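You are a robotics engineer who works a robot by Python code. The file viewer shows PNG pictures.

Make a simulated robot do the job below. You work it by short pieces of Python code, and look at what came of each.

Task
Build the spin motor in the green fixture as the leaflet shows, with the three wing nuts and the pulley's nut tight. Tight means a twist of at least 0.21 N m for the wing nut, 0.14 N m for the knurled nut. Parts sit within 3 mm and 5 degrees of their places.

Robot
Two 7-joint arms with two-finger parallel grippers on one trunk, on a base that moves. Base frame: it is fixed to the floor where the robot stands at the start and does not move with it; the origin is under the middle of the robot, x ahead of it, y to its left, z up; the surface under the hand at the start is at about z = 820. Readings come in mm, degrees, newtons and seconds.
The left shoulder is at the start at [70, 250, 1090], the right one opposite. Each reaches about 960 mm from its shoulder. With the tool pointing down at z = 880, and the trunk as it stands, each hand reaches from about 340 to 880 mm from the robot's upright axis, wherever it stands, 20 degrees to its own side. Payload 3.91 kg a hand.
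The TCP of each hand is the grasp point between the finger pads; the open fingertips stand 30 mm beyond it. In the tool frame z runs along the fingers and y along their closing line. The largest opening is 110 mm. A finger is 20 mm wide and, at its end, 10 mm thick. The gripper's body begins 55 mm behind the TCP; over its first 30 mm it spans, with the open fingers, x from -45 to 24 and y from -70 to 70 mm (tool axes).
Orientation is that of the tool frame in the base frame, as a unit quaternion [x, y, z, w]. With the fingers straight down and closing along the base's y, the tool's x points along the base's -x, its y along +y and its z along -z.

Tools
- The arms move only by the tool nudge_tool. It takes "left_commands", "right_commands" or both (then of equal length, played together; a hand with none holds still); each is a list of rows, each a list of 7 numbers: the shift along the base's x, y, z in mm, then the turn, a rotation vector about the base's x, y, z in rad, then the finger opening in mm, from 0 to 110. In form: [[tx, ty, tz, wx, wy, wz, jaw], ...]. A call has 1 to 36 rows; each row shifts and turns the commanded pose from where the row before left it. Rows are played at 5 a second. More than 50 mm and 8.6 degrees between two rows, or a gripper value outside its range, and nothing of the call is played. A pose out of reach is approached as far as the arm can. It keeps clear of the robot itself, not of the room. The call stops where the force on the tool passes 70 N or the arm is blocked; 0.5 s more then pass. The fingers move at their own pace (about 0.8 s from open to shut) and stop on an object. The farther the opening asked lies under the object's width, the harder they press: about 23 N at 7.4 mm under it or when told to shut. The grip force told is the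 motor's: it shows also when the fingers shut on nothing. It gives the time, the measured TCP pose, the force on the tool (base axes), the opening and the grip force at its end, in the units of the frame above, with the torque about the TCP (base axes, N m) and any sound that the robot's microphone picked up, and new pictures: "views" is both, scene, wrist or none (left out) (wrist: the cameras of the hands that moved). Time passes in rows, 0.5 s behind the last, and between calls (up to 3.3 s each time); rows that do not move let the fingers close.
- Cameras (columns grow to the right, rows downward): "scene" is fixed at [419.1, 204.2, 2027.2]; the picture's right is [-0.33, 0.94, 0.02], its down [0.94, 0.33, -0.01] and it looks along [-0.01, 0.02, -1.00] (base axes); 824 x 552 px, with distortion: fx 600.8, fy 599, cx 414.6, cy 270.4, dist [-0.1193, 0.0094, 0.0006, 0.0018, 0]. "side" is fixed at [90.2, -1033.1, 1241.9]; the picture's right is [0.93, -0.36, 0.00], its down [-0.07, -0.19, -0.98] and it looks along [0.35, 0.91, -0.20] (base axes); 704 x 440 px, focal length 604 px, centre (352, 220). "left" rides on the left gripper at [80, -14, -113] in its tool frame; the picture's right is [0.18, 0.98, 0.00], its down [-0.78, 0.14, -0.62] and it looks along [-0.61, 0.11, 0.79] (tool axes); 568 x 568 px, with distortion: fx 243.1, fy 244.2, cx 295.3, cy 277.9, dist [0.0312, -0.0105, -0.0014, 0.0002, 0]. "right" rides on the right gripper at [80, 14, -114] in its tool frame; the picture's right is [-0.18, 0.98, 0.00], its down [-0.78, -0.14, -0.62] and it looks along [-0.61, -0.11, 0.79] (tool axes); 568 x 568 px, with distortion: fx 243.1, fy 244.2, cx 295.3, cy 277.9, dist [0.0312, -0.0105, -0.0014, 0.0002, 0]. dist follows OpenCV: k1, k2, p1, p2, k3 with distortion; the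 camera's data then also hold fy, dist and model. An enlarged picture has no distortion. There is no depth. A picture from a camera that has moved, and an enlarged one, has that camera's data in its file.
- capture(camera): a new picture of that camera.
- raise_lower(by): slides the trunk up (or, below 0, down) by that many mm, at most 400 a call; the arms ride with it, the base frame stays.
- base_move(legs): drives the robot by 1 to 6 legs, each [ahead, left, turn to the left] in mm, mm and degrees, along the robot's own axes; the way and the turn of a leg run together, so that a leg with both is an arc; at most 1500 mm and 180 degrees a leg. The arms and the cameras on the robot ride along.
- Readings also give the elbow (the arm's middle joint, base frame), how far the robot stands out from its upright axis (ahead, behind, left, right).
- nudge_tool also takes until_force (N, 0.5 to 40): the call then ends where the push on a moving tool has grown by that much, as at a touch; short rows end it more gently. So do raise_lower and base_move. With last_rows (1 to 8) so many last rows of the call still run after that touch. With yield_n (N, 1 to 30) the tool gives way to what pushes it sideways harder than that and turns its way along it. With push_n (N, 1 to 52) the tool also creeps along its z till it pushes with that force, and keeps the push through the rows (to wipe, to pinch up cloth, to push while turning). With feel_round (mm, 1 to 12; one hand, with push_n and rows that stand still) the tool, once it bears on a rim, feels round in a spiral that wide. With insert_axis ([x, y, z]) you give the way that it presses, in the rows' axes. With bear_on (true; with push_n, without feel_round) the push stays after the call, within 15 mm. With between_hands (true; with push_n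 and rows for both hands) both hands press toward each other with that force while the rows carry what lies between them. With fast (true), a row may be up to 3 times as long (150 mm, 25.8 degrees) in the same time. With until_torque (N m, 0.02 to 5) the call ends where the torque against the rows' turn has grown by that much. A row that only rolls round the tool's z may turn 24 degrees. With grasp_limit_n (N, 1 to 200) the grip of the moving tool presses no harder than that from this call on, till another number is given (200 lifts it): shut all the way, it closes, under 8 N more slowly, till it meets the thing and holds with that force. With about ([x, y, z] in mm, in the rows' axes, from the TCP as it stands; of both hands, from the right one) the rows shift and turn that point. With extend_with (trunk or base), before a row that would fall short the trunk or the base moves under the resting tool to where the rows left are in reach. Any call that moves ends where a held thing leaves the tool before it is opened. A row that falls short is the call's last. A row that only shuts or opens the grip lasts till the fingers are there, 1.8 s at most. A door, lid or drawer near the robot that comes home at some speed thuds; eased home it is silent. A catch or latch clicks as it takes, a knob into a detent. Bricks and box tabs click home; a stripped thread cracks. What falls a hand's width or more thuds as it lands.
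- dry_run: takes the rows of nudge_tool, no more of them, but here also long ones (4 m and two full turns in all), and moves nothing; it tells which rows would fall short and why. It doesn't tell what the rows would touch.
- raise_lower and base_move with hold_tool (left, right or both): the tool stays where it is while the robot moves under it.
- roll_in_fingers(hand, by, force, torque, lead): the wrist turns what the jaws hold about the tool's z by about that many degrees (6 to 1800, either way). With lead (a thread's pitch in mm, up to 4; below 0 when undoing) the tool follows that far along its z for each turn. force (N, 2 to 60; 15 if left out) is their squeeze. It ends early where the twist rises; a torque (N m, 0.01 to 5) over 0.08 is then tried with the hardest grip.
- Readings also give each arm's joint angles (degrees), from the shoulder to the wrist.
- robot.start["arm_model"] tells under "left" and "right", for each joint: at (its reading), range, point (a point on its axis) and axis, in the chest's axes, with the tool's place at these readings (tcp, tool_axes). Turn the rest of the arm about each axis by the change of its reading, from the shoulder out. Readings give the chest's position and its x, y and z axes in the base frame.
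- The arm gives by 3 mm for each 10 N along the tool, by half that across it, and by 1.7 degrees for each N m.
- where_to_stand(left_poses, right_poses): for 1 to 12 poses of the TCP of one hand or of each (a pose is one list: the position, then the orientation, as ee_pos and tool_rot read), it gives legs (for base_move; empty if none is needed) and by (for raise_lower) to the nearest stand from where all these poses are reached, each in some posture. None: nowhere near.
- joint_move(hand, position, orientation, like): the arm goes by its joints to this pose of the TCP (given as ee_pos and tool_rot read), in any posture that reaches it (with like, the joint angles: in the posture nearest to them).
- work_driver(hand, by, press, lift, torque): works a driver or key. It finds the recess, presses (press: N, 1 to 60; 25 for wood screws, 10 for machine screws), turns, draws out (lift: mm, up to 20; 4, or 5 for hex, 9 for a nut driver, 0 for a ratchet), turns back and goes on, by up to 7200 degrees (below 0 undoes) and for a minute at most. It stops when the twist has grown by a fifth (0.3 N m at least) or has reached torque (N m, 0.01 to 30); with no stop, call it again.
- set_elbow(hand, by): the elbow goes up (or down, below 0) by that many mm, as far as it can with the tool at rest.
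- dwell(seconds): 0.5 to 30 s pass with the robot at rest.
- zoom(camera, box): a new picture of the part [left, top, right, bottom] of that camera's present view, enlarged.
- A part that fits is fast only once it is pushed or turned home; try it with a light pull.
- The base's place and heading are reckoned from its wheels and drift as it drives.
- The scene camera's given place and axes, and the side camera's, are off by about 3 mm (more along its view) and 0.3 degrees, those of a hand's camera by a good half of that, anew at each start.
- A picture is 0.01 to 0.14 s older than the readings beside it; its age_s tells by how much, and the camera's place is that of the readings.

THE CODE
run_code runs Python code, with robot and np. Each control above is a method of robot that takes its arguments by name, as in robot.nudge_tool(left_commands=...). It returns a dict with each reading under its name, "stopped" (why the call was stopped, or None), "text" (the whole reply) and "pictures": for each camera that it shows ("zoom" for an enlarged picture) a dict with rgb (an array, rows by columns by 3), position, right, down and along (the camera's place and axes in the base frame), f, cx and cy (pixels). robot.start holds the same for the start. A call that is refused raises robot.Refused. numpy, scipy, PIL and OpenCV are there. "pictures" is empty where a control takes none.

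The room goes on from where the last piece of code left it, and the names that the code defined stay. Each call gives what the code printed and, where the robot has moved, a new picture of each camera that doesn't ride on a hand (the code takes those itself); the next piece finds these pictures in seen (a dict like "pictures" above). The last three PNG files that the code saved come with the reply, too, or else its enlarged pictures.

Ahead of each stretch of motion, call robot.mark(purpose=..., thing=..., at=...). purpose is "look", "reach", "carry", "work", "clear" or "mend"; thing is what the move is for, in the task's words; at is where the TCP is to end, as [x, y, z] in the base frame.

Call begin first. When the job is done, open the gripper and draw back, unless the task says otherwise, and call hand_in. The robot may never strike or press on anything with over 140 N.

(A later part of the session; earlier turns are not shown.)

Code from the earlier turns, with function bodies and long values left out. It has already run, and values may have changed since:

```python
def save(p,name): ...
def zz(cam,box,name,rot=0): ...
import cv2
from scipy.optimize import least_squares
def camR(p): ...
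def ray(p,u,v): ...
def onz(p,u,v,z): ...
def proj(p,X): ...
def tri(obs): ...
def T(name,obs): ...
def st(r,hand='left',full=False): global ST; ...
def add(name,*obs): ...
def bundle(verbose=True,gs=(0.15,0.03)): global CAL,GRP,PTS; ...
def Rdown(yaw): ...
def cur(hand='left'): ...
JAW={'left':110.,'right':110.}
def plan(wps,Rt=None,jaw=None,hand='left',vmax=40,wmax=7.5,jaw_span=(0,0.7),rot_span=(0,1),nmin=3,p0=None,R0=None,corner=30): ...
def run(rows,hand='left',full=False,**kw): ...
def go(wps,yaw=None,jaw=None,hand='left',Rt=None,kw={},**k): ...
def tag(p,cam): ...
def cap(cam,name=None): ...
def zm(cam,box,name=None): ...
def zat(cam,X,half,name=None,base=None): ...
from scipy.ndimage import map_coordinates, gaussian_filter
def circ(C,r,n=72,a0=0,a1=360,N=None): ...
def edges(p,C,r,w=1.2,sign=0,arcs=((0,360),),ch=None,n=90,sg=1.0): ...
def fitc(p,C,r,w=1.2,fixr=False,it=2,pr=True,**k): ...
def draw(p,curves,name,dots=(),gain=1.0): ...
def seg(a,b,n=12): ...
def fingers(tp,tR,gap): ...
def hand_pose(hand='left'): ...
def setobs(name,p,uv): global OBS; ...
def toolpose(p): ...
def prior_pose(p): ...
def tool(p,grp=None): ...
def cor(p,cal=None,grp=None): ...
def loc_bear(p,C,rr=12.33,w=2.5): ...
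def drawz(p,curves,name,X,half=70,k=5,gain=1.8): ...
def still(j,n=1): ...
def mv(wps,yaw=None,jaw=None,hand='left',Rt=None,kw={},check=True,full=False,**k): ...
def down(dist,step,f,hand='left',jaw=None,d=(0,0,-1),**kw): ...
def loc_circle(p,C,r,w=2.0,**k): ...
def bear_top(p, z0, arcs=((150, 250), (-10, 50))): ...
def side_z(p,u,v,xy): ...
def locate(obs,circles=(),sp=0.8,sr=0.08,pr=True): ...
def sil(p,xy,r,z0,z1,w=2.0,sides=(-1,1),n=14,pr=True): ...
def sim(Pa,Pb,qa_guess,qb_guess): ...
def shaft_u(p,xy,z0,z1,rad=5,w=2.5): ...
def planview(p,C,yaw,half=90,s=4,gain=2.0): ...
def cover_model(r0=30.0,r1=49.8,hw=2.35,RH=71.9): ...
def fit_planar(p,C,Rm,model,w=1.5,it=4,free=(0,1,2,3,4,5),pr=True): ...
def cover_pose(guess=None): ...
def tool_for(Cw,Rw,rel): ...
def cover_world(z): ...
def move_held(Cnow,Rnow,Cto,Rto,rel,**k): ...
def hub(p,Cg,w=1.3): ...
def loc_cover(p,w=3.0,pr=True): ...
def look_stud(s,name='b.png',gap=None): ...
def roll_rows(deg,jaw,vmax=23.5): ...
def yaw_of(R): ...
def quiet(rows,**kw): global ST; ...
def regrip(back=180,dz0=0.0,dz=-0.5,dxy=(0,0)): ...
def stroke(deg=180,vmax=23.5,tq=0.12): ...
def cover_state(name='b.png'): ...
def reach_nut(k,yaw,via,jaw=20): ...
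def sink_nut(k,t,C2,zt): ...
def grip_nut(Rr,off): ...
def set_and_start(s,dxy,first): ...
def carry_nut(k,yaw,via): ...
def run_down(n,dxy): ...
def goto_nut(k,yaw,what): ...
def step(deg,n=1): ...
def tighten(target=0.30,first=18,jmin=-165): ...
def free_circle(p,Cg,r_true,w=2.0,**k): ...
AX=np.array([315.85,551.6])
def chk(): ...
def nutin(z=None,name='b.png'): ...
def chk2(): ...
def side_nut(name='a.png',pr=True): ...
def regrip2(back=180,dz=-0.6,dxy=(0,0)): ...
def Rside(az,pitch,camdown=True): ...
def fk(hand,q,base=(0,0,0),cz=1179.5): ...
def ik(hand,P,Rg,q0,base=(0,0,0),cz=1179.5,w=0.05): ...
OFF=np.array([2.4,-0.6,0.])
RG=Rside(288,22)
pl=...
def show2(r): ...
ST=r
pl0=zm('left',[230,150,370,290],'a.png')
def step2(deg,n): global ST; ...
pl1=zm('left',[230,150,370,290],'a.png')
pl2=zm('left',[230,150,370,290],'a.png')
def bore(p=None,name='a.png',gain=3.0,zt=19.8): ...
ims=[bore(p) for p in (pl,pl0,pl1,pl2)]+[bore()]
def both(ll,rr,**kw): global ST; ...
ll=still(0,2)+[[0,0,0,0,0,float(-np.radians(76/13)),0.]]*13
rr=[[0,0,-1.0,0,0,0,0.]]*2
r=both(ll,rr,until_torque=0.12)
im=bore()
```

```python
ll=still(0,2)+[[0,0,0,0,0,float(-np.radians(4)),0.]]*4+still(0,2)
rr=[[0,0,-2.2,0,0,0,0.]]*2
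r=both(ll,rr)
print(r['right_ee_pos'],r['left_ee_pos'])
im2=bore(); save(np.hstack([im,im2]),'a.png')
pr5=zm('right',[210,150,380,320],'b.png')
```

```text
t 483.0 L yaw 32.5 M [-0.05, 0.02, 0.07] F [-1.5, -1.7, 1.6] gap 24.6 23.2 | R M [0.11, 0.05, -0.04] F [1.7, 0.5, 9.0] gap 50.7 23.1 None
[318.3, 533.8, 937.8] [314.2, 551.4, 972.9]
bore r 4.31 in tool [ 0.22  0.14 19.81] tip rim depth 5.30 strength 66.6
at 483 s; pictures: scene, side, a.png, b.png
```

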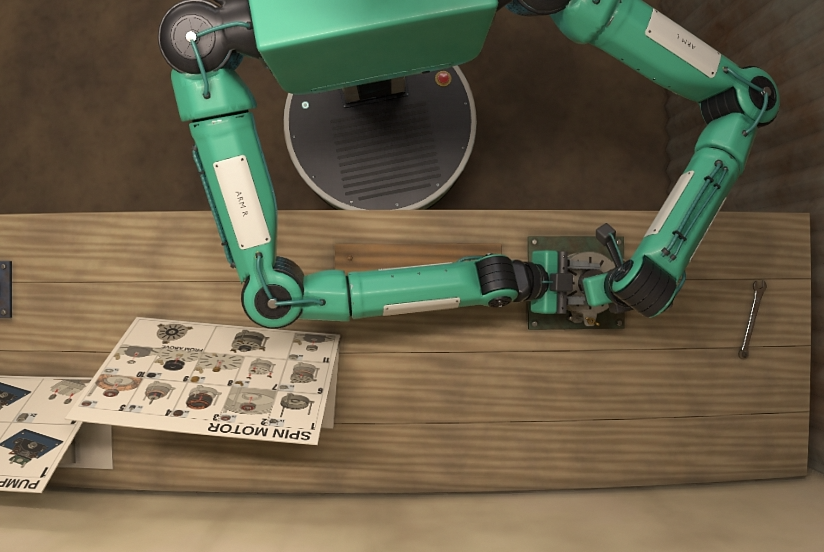

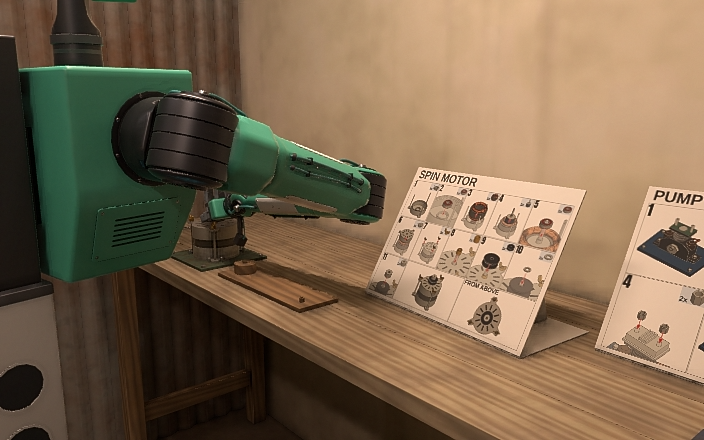

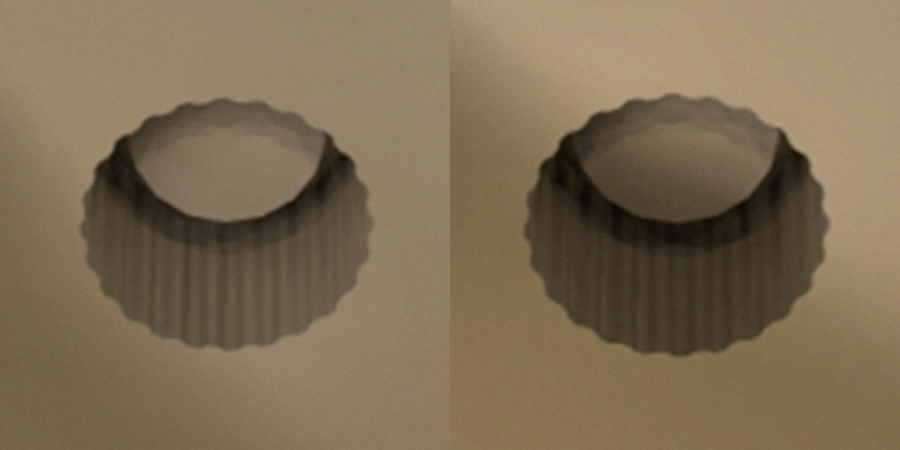

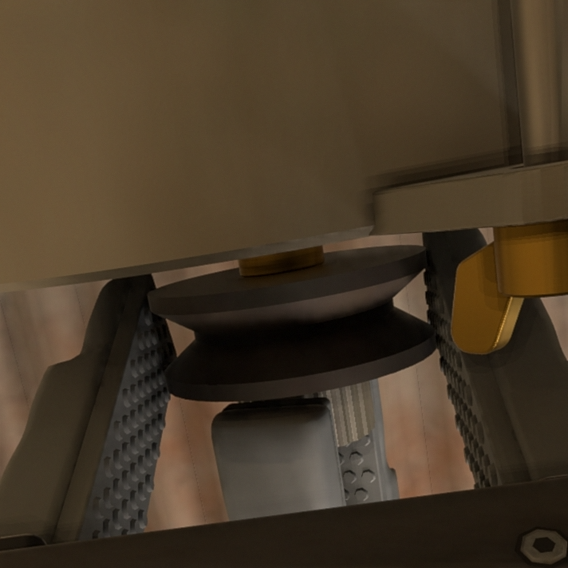

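```python
a=zm('side',[395,165,500,235],'a.png')
b=zm('side',[480,180,590,255],'b.png')
c=zm('side',[430,235,555,315],'c.png')
```

```text
at 483 s; pictures: a.png, b.png, c.png
```

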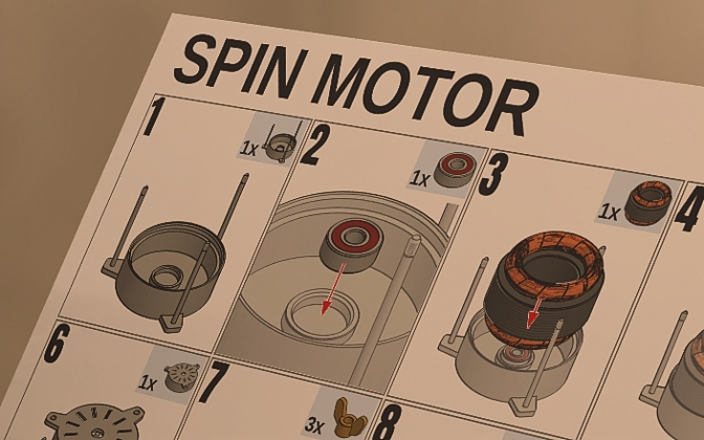

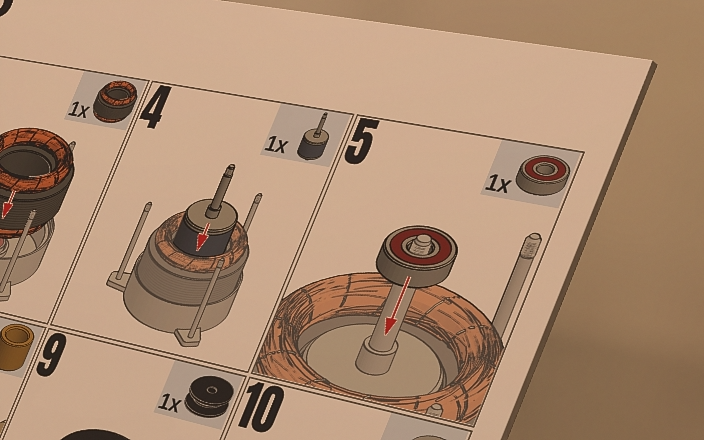

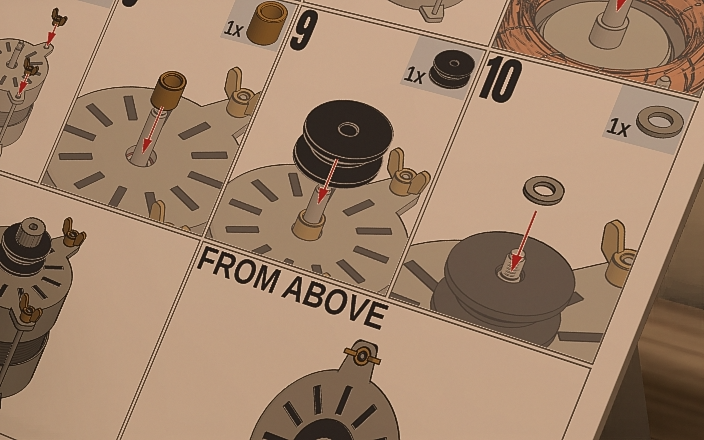

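```python
def facets(im):
    g=gaussian_filter(im.astype(float).mean(2),1.5)
    # bore rim ellipse
    pts=[]
    for a in np.radians(np.arange(0,360,2)):
        rr=np.linspace(0.85,1.15,91); x=227+148*rr*np.cos(a); y=224+127*rr*np.sin(a)
        v=map_coordinates(g,[y,x],order=1); i=np.argmax(np.gradient(v)); pts.append((x[i],y[i]))
    pts=np.array(pts)
    s=least_squares(lambda p:(np.hypot((pts[:,0]-p[0])/p[2],(pts[:,1]-p[1])/p[3])-1)*140,[227,224,148,127],loss='cauchy',f_scale=2).x
    cx,cy,ax_,ay=s; 
    # tip rim
    A=np.radians(np.arange(25,155.1,1.0)); E=[]
    c0=(cx,cy-0.70*ay); 
    for a in A:
        rr=np.linspace(0.58,0.80,177); x=c0[0]+ax_*rr*np.cos(a); y=c0[1]+ay*rr*np.sin(a)
        v=map_coordinates(g,[y,x],order=3); d=-np.gradient(v); i=np.argmax(d); w=np.clip(d-0.6*d[i],0,None); E.append((w*rr).sum()/w.sum())
    E=np.array(E)*4.3; res=E-np.polyval(np.polyfit(A,E,4),A)
    out=[]
    for N in range(10,33):
        z=(res*np.exp(1j*N*(A-np.pi/2))).mean()*2; out.append((round(abs(z),4),N,round(np.degrees(np.angle(z))/N,1)))
    print(s.round(1),'rim mean %.3f'%E[35:96].mean(),sorted(out)[::-1][:3])
    return A,res
A,r1=facets(im); A,r2_=facets(im2)
im3=bore(); A,r3=facets(im3)
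pic=np.full((300,800,3),255,np.uint8)
for rs,col in((r1,(255,0,0)),(r2_,(0,0,255)),(r3,(0,150,0))):
    cv2.polylines(pic,[np.c_[np.arange(len(rs))*6,150-rs*2000].astype(np.int32)],False,col,1)
save(pic,'a.png'); save(cv2.resize(np.hstack([im[120:280,100:350],im2[120:280,100:350]]),None,fx=2.5,fy=2.5,interpolation=cv2.INTER_CUBIC),'b.png')
print(ST['right_tool_rot'],np.degrees((cur('right')[1]*RG.inv()).as_rotvec()))
```

```text
[226.2 224.2 144.4 124.3] rim mean 2.886 [(np.float64(0.0195), 16, np.float64(1.4)), (np.float64(0.0164), 17, np.float64(1.2)), (np.float64(0.0156), 15, np.float64(1.7))]
[226.  225.  150.2 129.6] rim mean 2.896 [(np.float64(0.0177), 16, np.float64(-0.2)), (np.float64(0.0168), 17, np.float64(-0.3)), (np.float64(0.0124), 15, np.float64(-0.2))]
bore r 4.31 in tool [ 0.22  0.14 19.81] tip rim depth 5.30 strength 67.0
[226.  225.  150.1 129.7] rim mean 2.897 [(np.float64(0.0179), 16, np.float64(-0.4)), (np.float64(0.0168), 17, np.float64(-0.5)), (np.float64(0.0127), 15, np.float64(-0.3))]
[0.667, -0.487, -0.456, -0.333] [ 0.69  0.22 -0.27]
at 483 s; pictures: a.png, b.png
```

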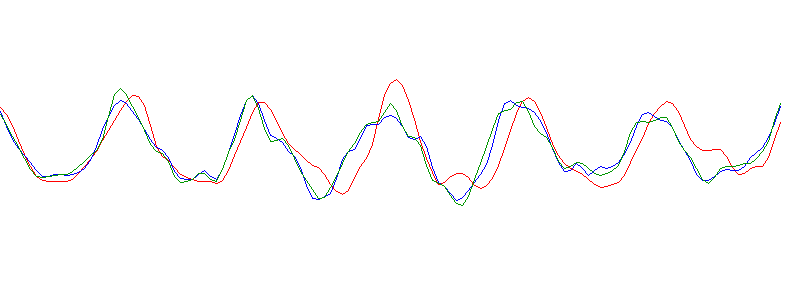

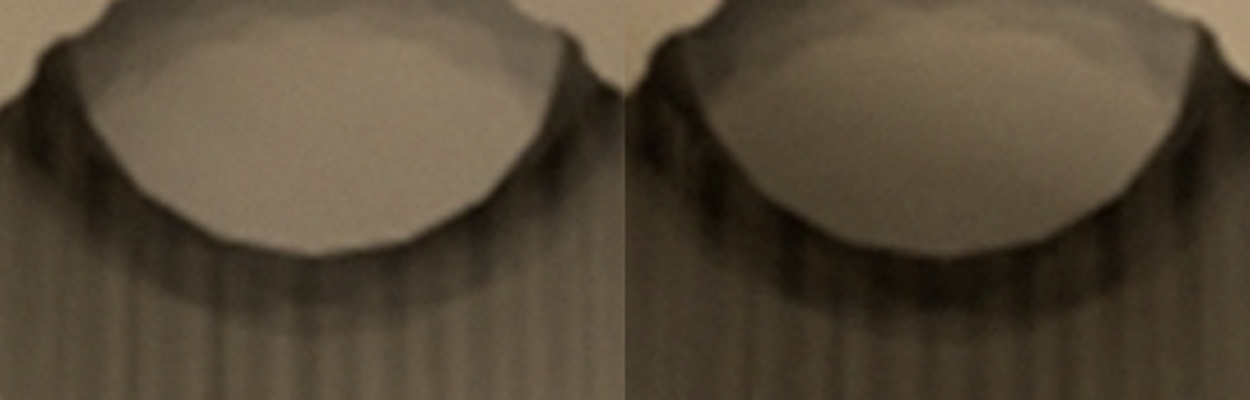

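```python
def phase(pr=True):
    im=bore(); 
    import io,contextlib
    A,res=facets(im); return im
r=both(still(0,1),[[0,0,-1.25,0,0,0,0.]]*3+still(0,2))
print(r['right_ee_pos'],np.degrees((cur('right')[1]*RG.inv()).as_rotvec()))
pr6=zm('right',[210,150,380,320],'b.png')
if r['right_ft_force'][2]>14.5:
    r=both([[0,0,0,0,0,float(-np.radians(4)),0.]]*3+still(0,3),still(0,1))
    print(r['right_ee_pos'],np.degrees((cur('right')[1]*RG.inv()).as_rotvec()))
    im4=phase()
    pr7=zm('right',[210,150,380,320],'c.png')
```

```text
t 484.5 L yaw 32.5 M [-0.08, 0.01, 0.02] F [-0.8, 0.4, 1.4] gap 24.6 23.2 | R M [0.15, 0.04, -0.01] F [1.4, -2.5, 15.6] gap 50.7 22.9 None
[318.3, 534.1, 937.7] [ 1.15  0.2  -0.13]
t 485.8 L yaw 21.0 M [-0.01, 0.06, 0.08] F [-1.7, 0.0, 0.6] gap 24.6 23.2 | R M [0.17, 0.06, 0.01] F [1.5, -0.8, 14.3] gap 50.7 23.1 None
[318.3, 534.4, 937.7] [1.05 0.39 0.02]
bore r 4.30 in tool [ 0.2   0.15 19.81] tip rim depth 5.30 strength 62.1
[226.6 224.2 153.9 132.6] rim mean 2.894 [(np.float64(0.0168), 16, np.float64(-5.8)), (np.float64(0.0153), 17, np.float64(-5.3)), (np.float64(0.0114), 15, np.float64(-6.0))]
at 486 s; pictures: scene, side, b.png, c.png
```

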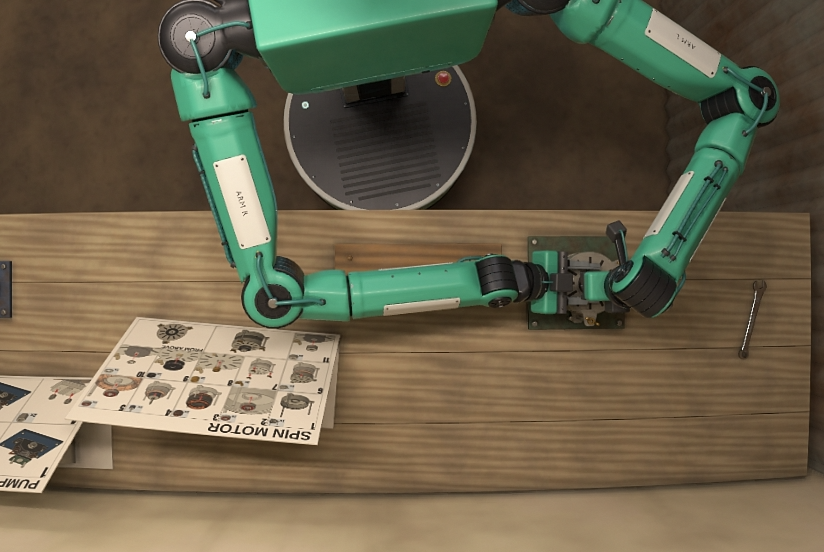

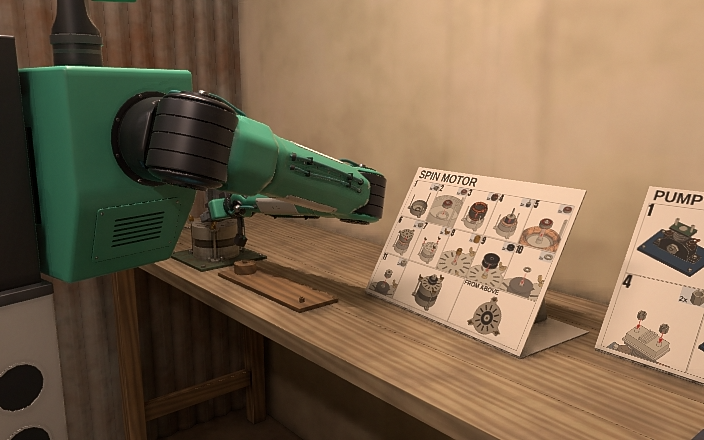

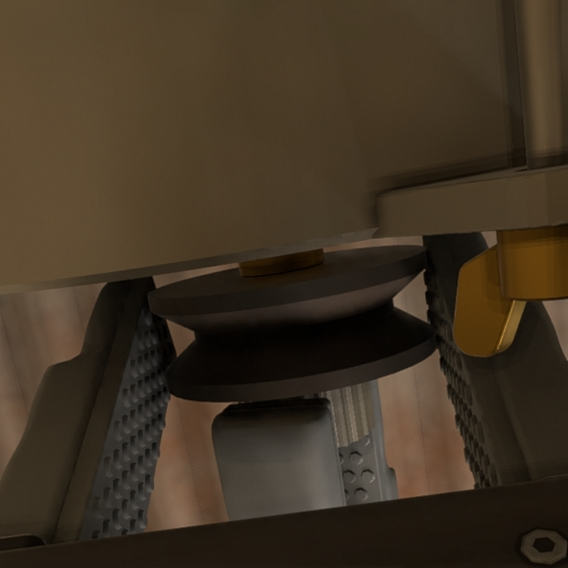

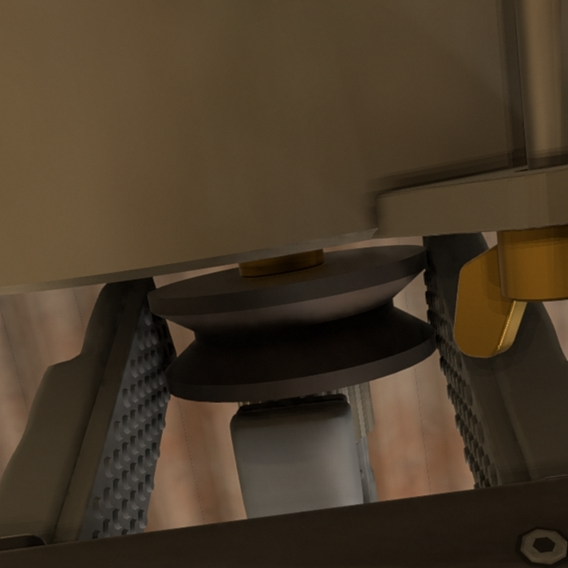

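```python
r=both(still(0,1),[[0,0,-1.25,0,0,0,0.]]*4+still(0,2))
print(r['right_ee_pos'],np.degrees((cur('right')[1]*RG.inv()).as_rotvec()))
pr6=zm('right',[210,150,380,320],'b.png')
if r['right_ft_force'][2]>20:
    r=both([[0,0,0,0,0,float(-np.radians(4)),0.]]*3,still(0,1))
    print(r['right_ee_pos'],np.degrees((cur('right')[1]*RG.inv()).as_rotvec()))
    im5=phase()
    pr7=zm('right',[210,150,380,320],'c.png')
```

```text
t 487.1 L yaw 20.7 M [0.07, 0.03, -0.03] F [-1.5, -1.6, 1.4] gap 24.6 23.0 | R M [0.47, 0.14, 0.01] F [2.7, 2.5, 22.3] gap 50.9 22.6 None
[318.8, 533.7, 936.1] [ 1.83  0.33 -0.01]
t 488.1 L yaw 8.9 M [-0.01, -0.02, 0.2] F [-1.2, -1.7, 0.7] gap 24.6 23.1 | R M [0.34, 0.12, -0.09] F [0.9, 1.4, 17.6] gap 50.7 21.7 None
[319.1, 533.9, 934.4] [ 1.53  0.4  -0.32]
bore r 4.30 in tool [ 0.2   0.17 19.81] tip rim depth 5.30 strength 61.7
[227.  224.2 158.  136. ] rim mean 2.900 [(np.float64(0.0209), 16, np.float64(-9.6)), (np.float64(0.0188), 17, np.float64(-8.6)), (np.float64(0.0148), 15, np.float64(-10.7))]
at 488 s; pictures: scene, side, b.png, c.png
```

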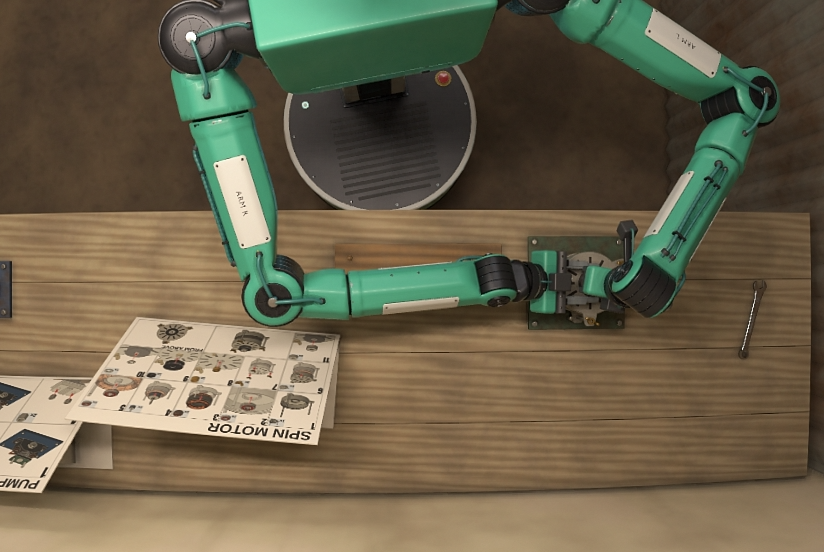

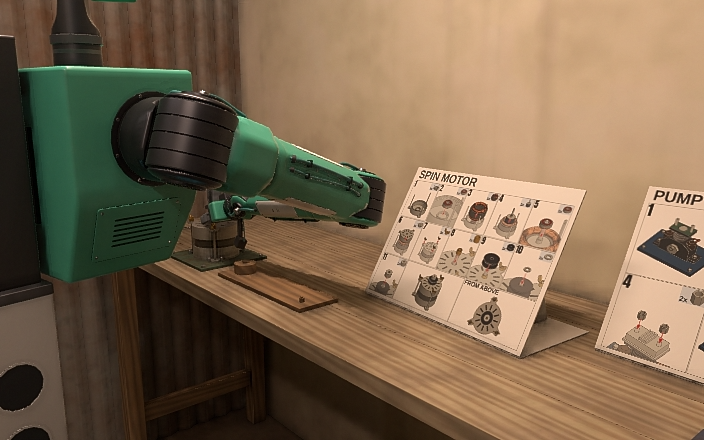

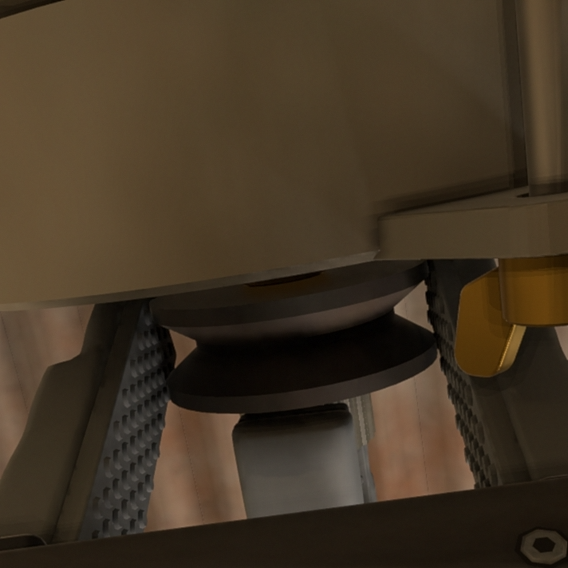

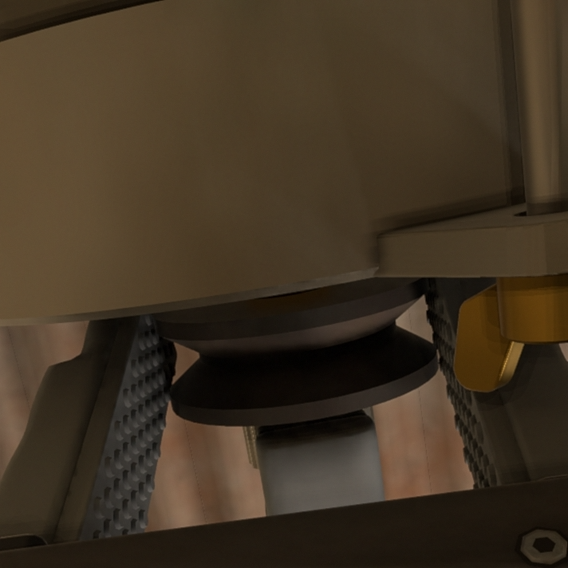

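```python
ps=zat('side',[300,545,925],14)
t,R=cur('right'); t=t+OFF
tip=t+R.apply([10,0,30]); print('right tip corner',tip)
cur_=fingers(t,R,50.7)+[circ([*AX,913.2],31,120)]
drawz(ps,cur_,'a.png',[295,548,920],half=140,k=2,gain=2.0)
pl=zm('left',[200,100,400,300],'b.png')
print(ST['left_joint angles'],ST['right_joint angles'],ST['right_elbow'])
```

```text
right tip corner [314.05 556.77 914.56]
[67.8, 56.1, -63.8, 107.6, 81.0, -101.1, 26.1] [71.0, 1.5, -94.1, 83.8, -133.7, 15.6, -153.3] [506.3, 19.4, 1048.3]
at 488 s; pictures: a.png, b.png
```

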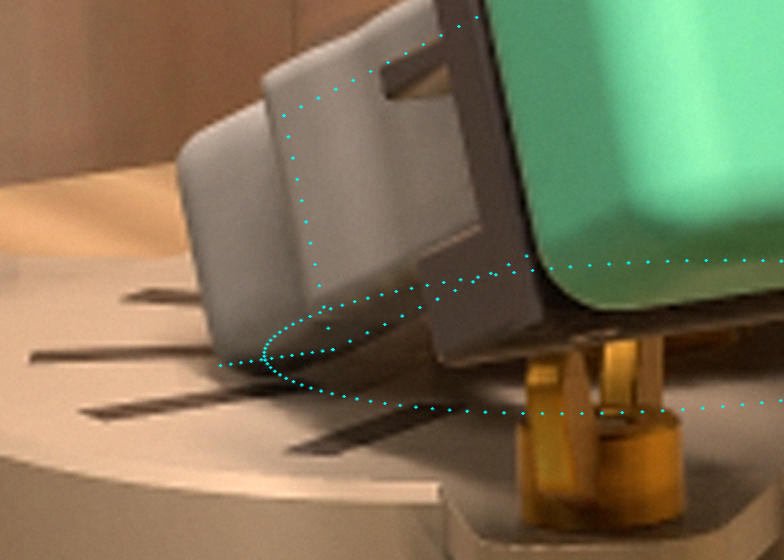

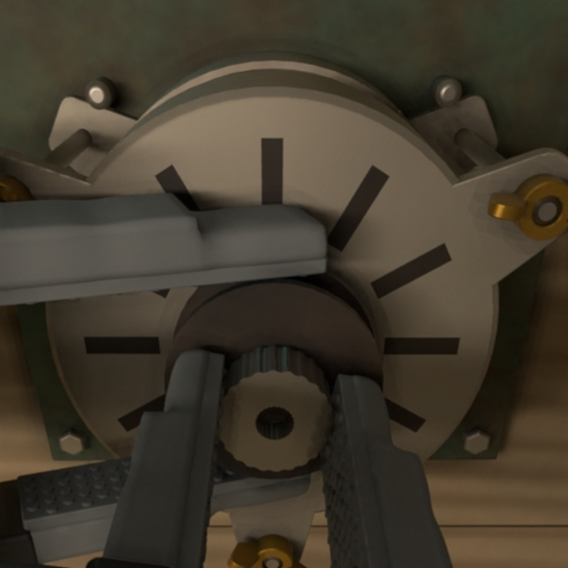

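```python
v=np.array([0.951,0.309,0])
rr=[[*map(float,v*1.5+[0,0,0.4]),0,0,0,0.]]*3
ll=[[0,0,-1.0,0,0,0,0.]]*3
r=both(ll,rr)
print(r['right_ee_pos'],r['left_ee_pos'])
if r['stopped'] is None and abs(r['right_ft_force'][0])<15:
    r=both([[0,0,0,0,0,float(-np.radians(4)),0.]]*4,still(0,1))
    print(r['right_ee_pos'],r['left_ee_pos'])
    im6=phase()
    pr7=zm('right',[210,150,380,320],'c.png')
    pl_=zm('left',[200,100,400,300],'b.png')
```

```text
t 488.8 L yaw 8.7 M [-0.06, 0.07, 0.09] F [-0.4, -1.5, 6.6] gap 24.6 23.3 | R M [0.23, 0.14, 0.06] F [-4.1, -2.7, 12.2] gap 50.6 22.4 None
[319.6, 534.3, 934.3] [314.5, 551.7, 972.9]
t 490.0 L yaw -7.1 M [-0.07, 0.1, 0.28] F [0.7, 0.2, 6.6] gap 24.6 22.9 | R M [0.28, 0.13, 0.02] F [-3.6, -3.2, 13.8] gap 50.6 22.1 None
[319.3, 533.8, 934.6] [314.4, 551.4, 972.8]
bore r 4.30 in tool [ 0.13  0.17 19.8 ] tip rim depth 5.30 strength 62.5
[226.5 224.8 162.1 138.9] rim mean 2.852 [(np.float64(0.0226), 16, np.float64(9.3)), (np.float64(0.0201), 15, np.float64(9.7)), (np.float64(0.0166), 17, np.float64(9.2))]
at 490 s; pictures: scene, side, c.png, b.png
```

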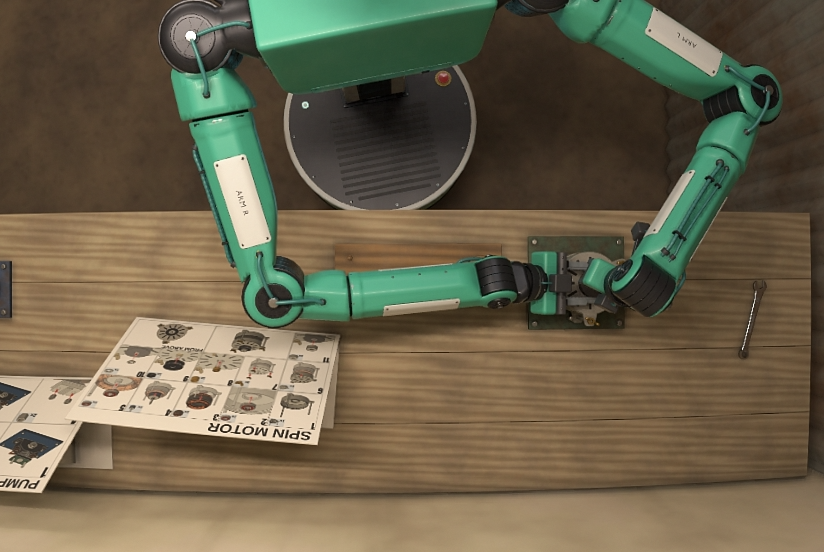

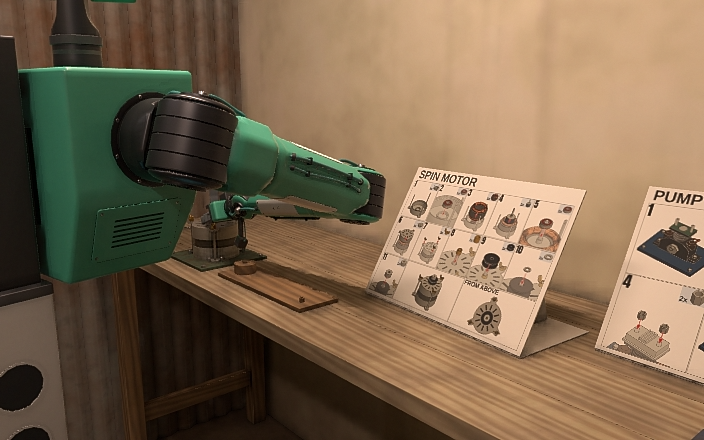

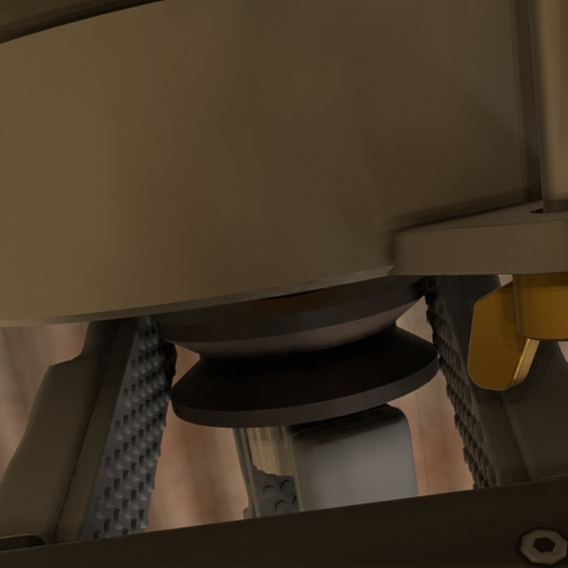

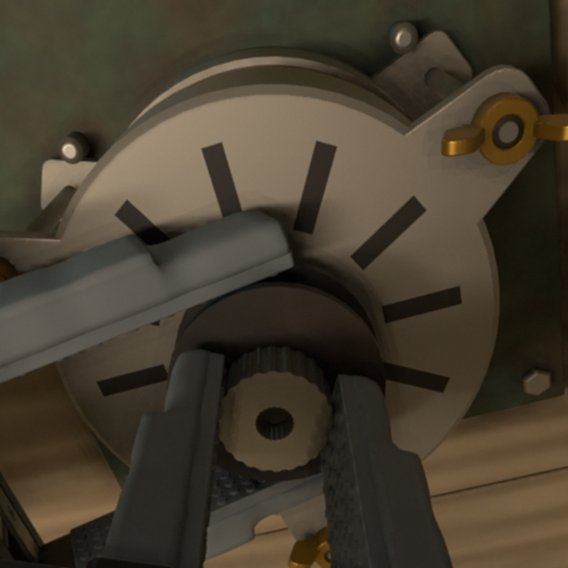

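```python
zb=-RG.apply([0,0,1])
pR=cur('right')[0]+zb*115+[0,0,45]; pL=cur()[0]+[0,0,110]
robot.mark(purpose='clear',thing='knurled nut',at=[float(x) for x in pL.round()])
ll=[[0,0,1.5,0,0,0,0.]]*2+still(34,1)
rr=[[*map(float,-v*1.75+[0,0,3.2]),0,0,0,0.]]*2+still(64,1)
n=9; k=np.arange(n)+.5; w=np.minimum(1,np.minimum(k,n-k)/3.0); w/=w.sum()
for i in range(n):
    ll.append([0,0,float(110*w[i]),0,0,0,34. if i<3 else 34.+6*(i-2)])
    rr.append([*map(float,(zb*115+[0,0,45])*w[i]),0,0,0,64. if i<5 else 64.+3*(i-4)])
d=robot.dry_run(left_commands=ll,right_commands=rr)['text']; print(d)
if 'fall short' not in d:
    r=both(ll,rr)
    print(r['left_ee_pos'],r['right_ee_pos'],r['left_elbow'],r['right_elbow'])
    pl=zm('left',[170,20,410,260],'a.png')
    ps=zat('side',[316,551.6,900],42,'b.png')
    pr=zm('right',[180,60,420,300],'c.png')
```

```text
every row is in reach
t 493.9 L yaw -7.5 M [-0.01, 0.05, 0.0] F [0.7, 1.4, 0.8] gap 69.4 0.2 | R M [-0.04, 0.0, 0.01] F [0.4, 0.2, -0.5] gap 75.8 0.0 None
[313.4, 552.1, 1082.4] [351.5, 434.3, 1021.3] [-26.7, 648.6, 1172.6] [566.0, -67.7, 1107.5]
at 494 s; pictures: scene, side, a.png, b.png, c.png
```

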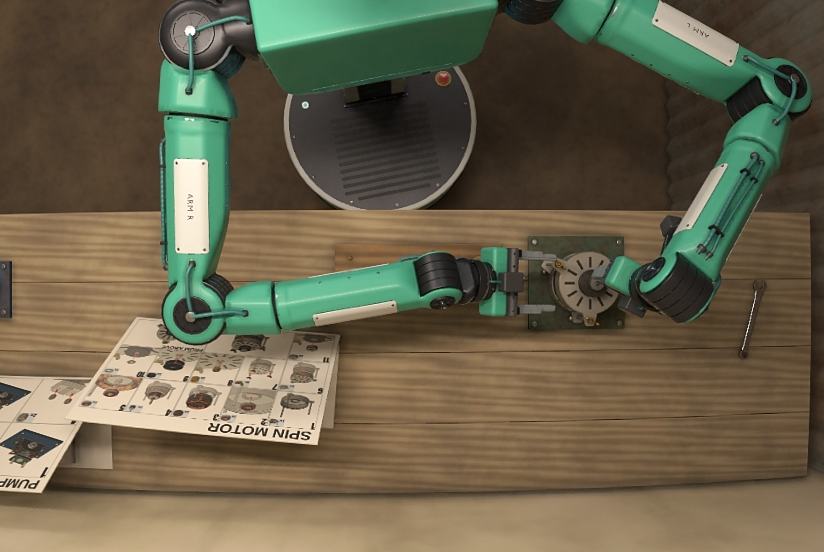

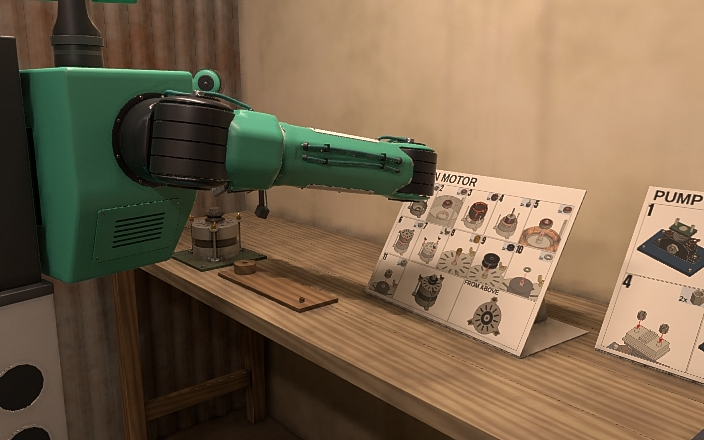

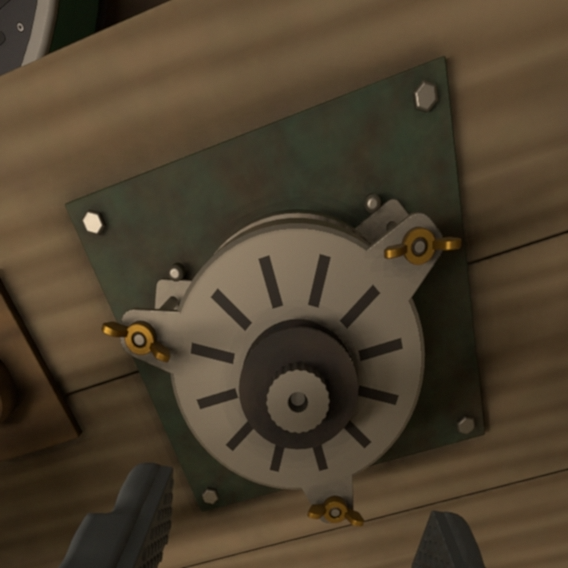

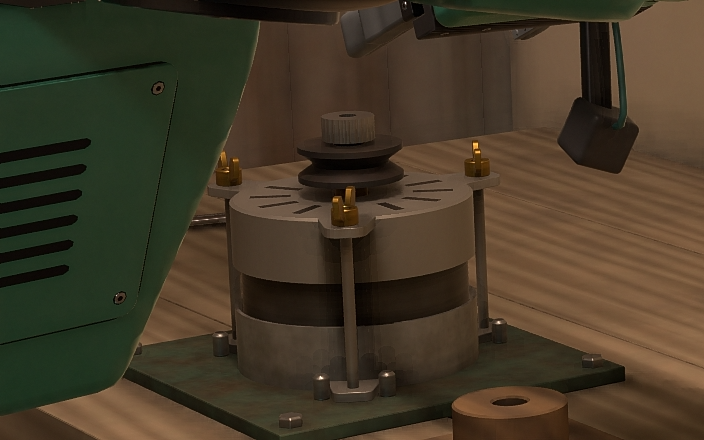

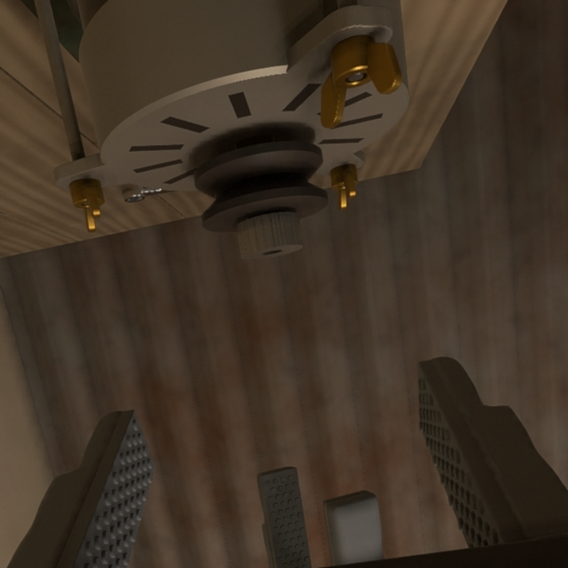

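```python
im=side_nut('a.png')
try: cover_state()
except Exception as e: print('cover_state',e)
ps=zat('side',[316,551.6,935],20)
sil(ps,AX,25.8,936.6,938.8); sil(ps,AX,13.0,943,951)
drawz(ps,[circ([*AX,953.1],13,40),circ([*AX,939.2],25.8,60),circ([*AX,921.5],25.8,60),circ([*AX,913.2],59,120)],'b.png',[316,551.6,930],half=200,k=2)
sc=zat('scene',[316,551.6,900],60,'c.png')
```

```text
edges [(np.float64(939.1), 144), (np.float64(941.3), 245), (np.float64(953.2), 66), (np.float64(954.9), 137), (np.float64(956.2), 114), (np.float64(957.6), 67)]
sil z 936.6 938.8 {-1: np.float64(0.0), 1: np.float64(-0.4)} mid -0.20 rt [ 0.99 -0.14]
sil z 943 951 {-1: np.float64(-0.45), 1: np.float64(-0.45)} mid -0.45 rt [ 0.99 -0.14]
at 494 s; pictures: a.png, b.png, c.png
```

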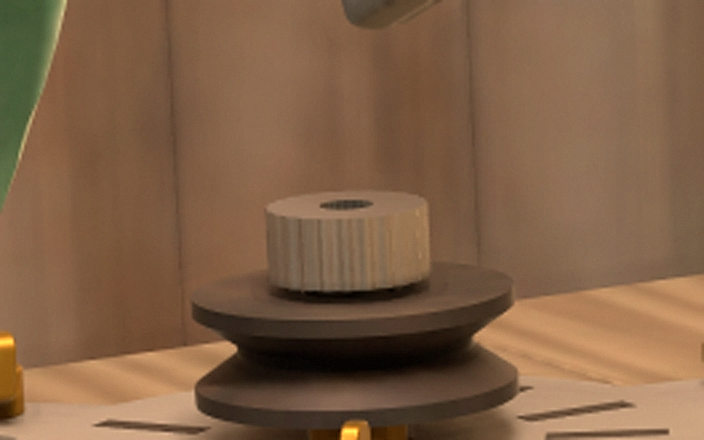

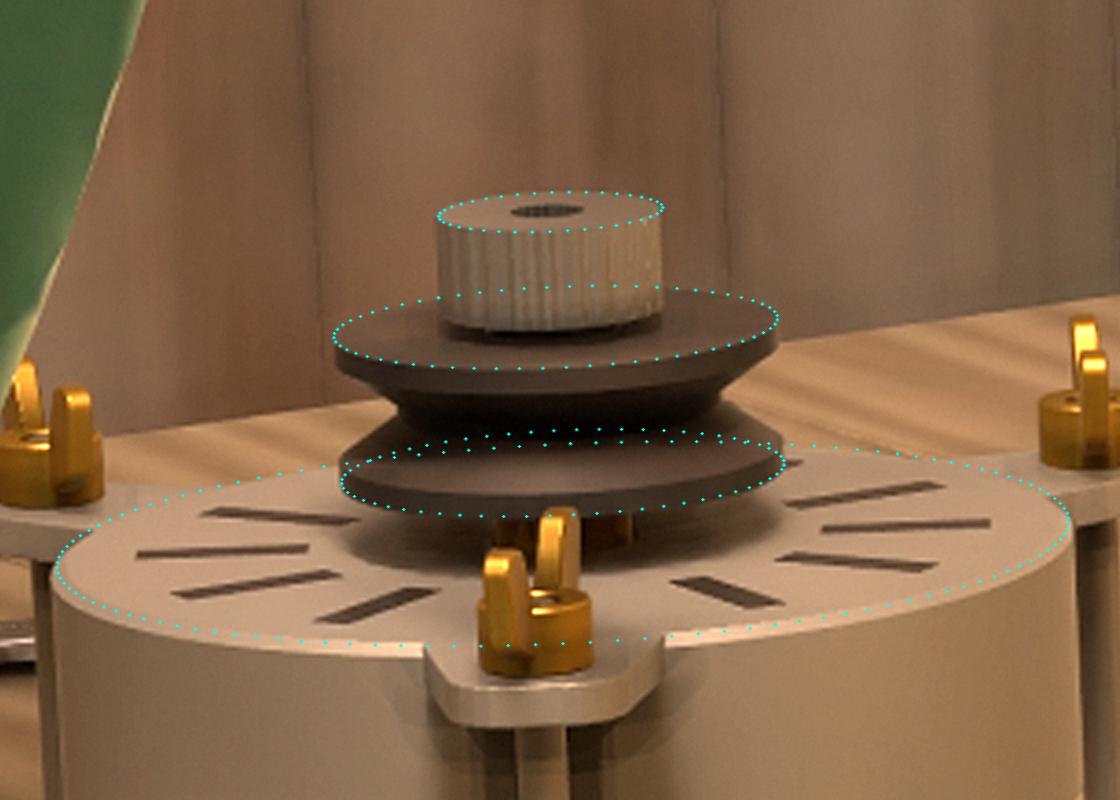

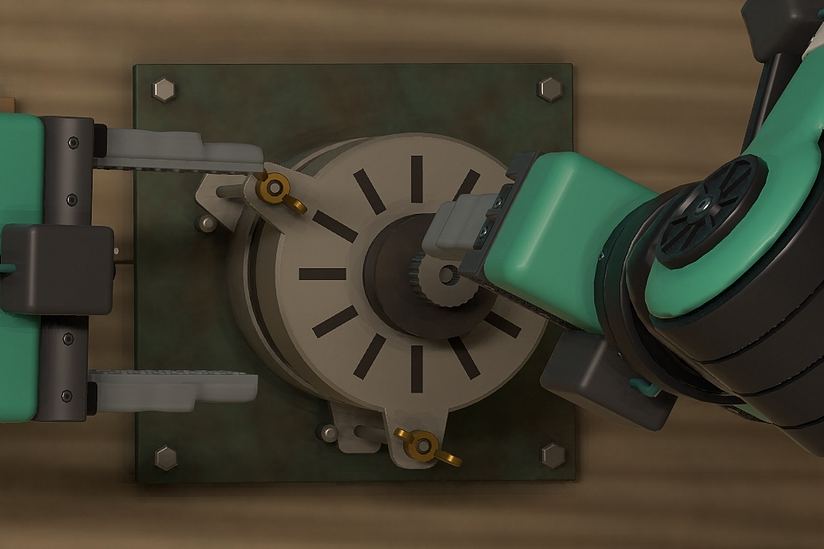

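Request:
hand_in()

```text
Handed in.
```

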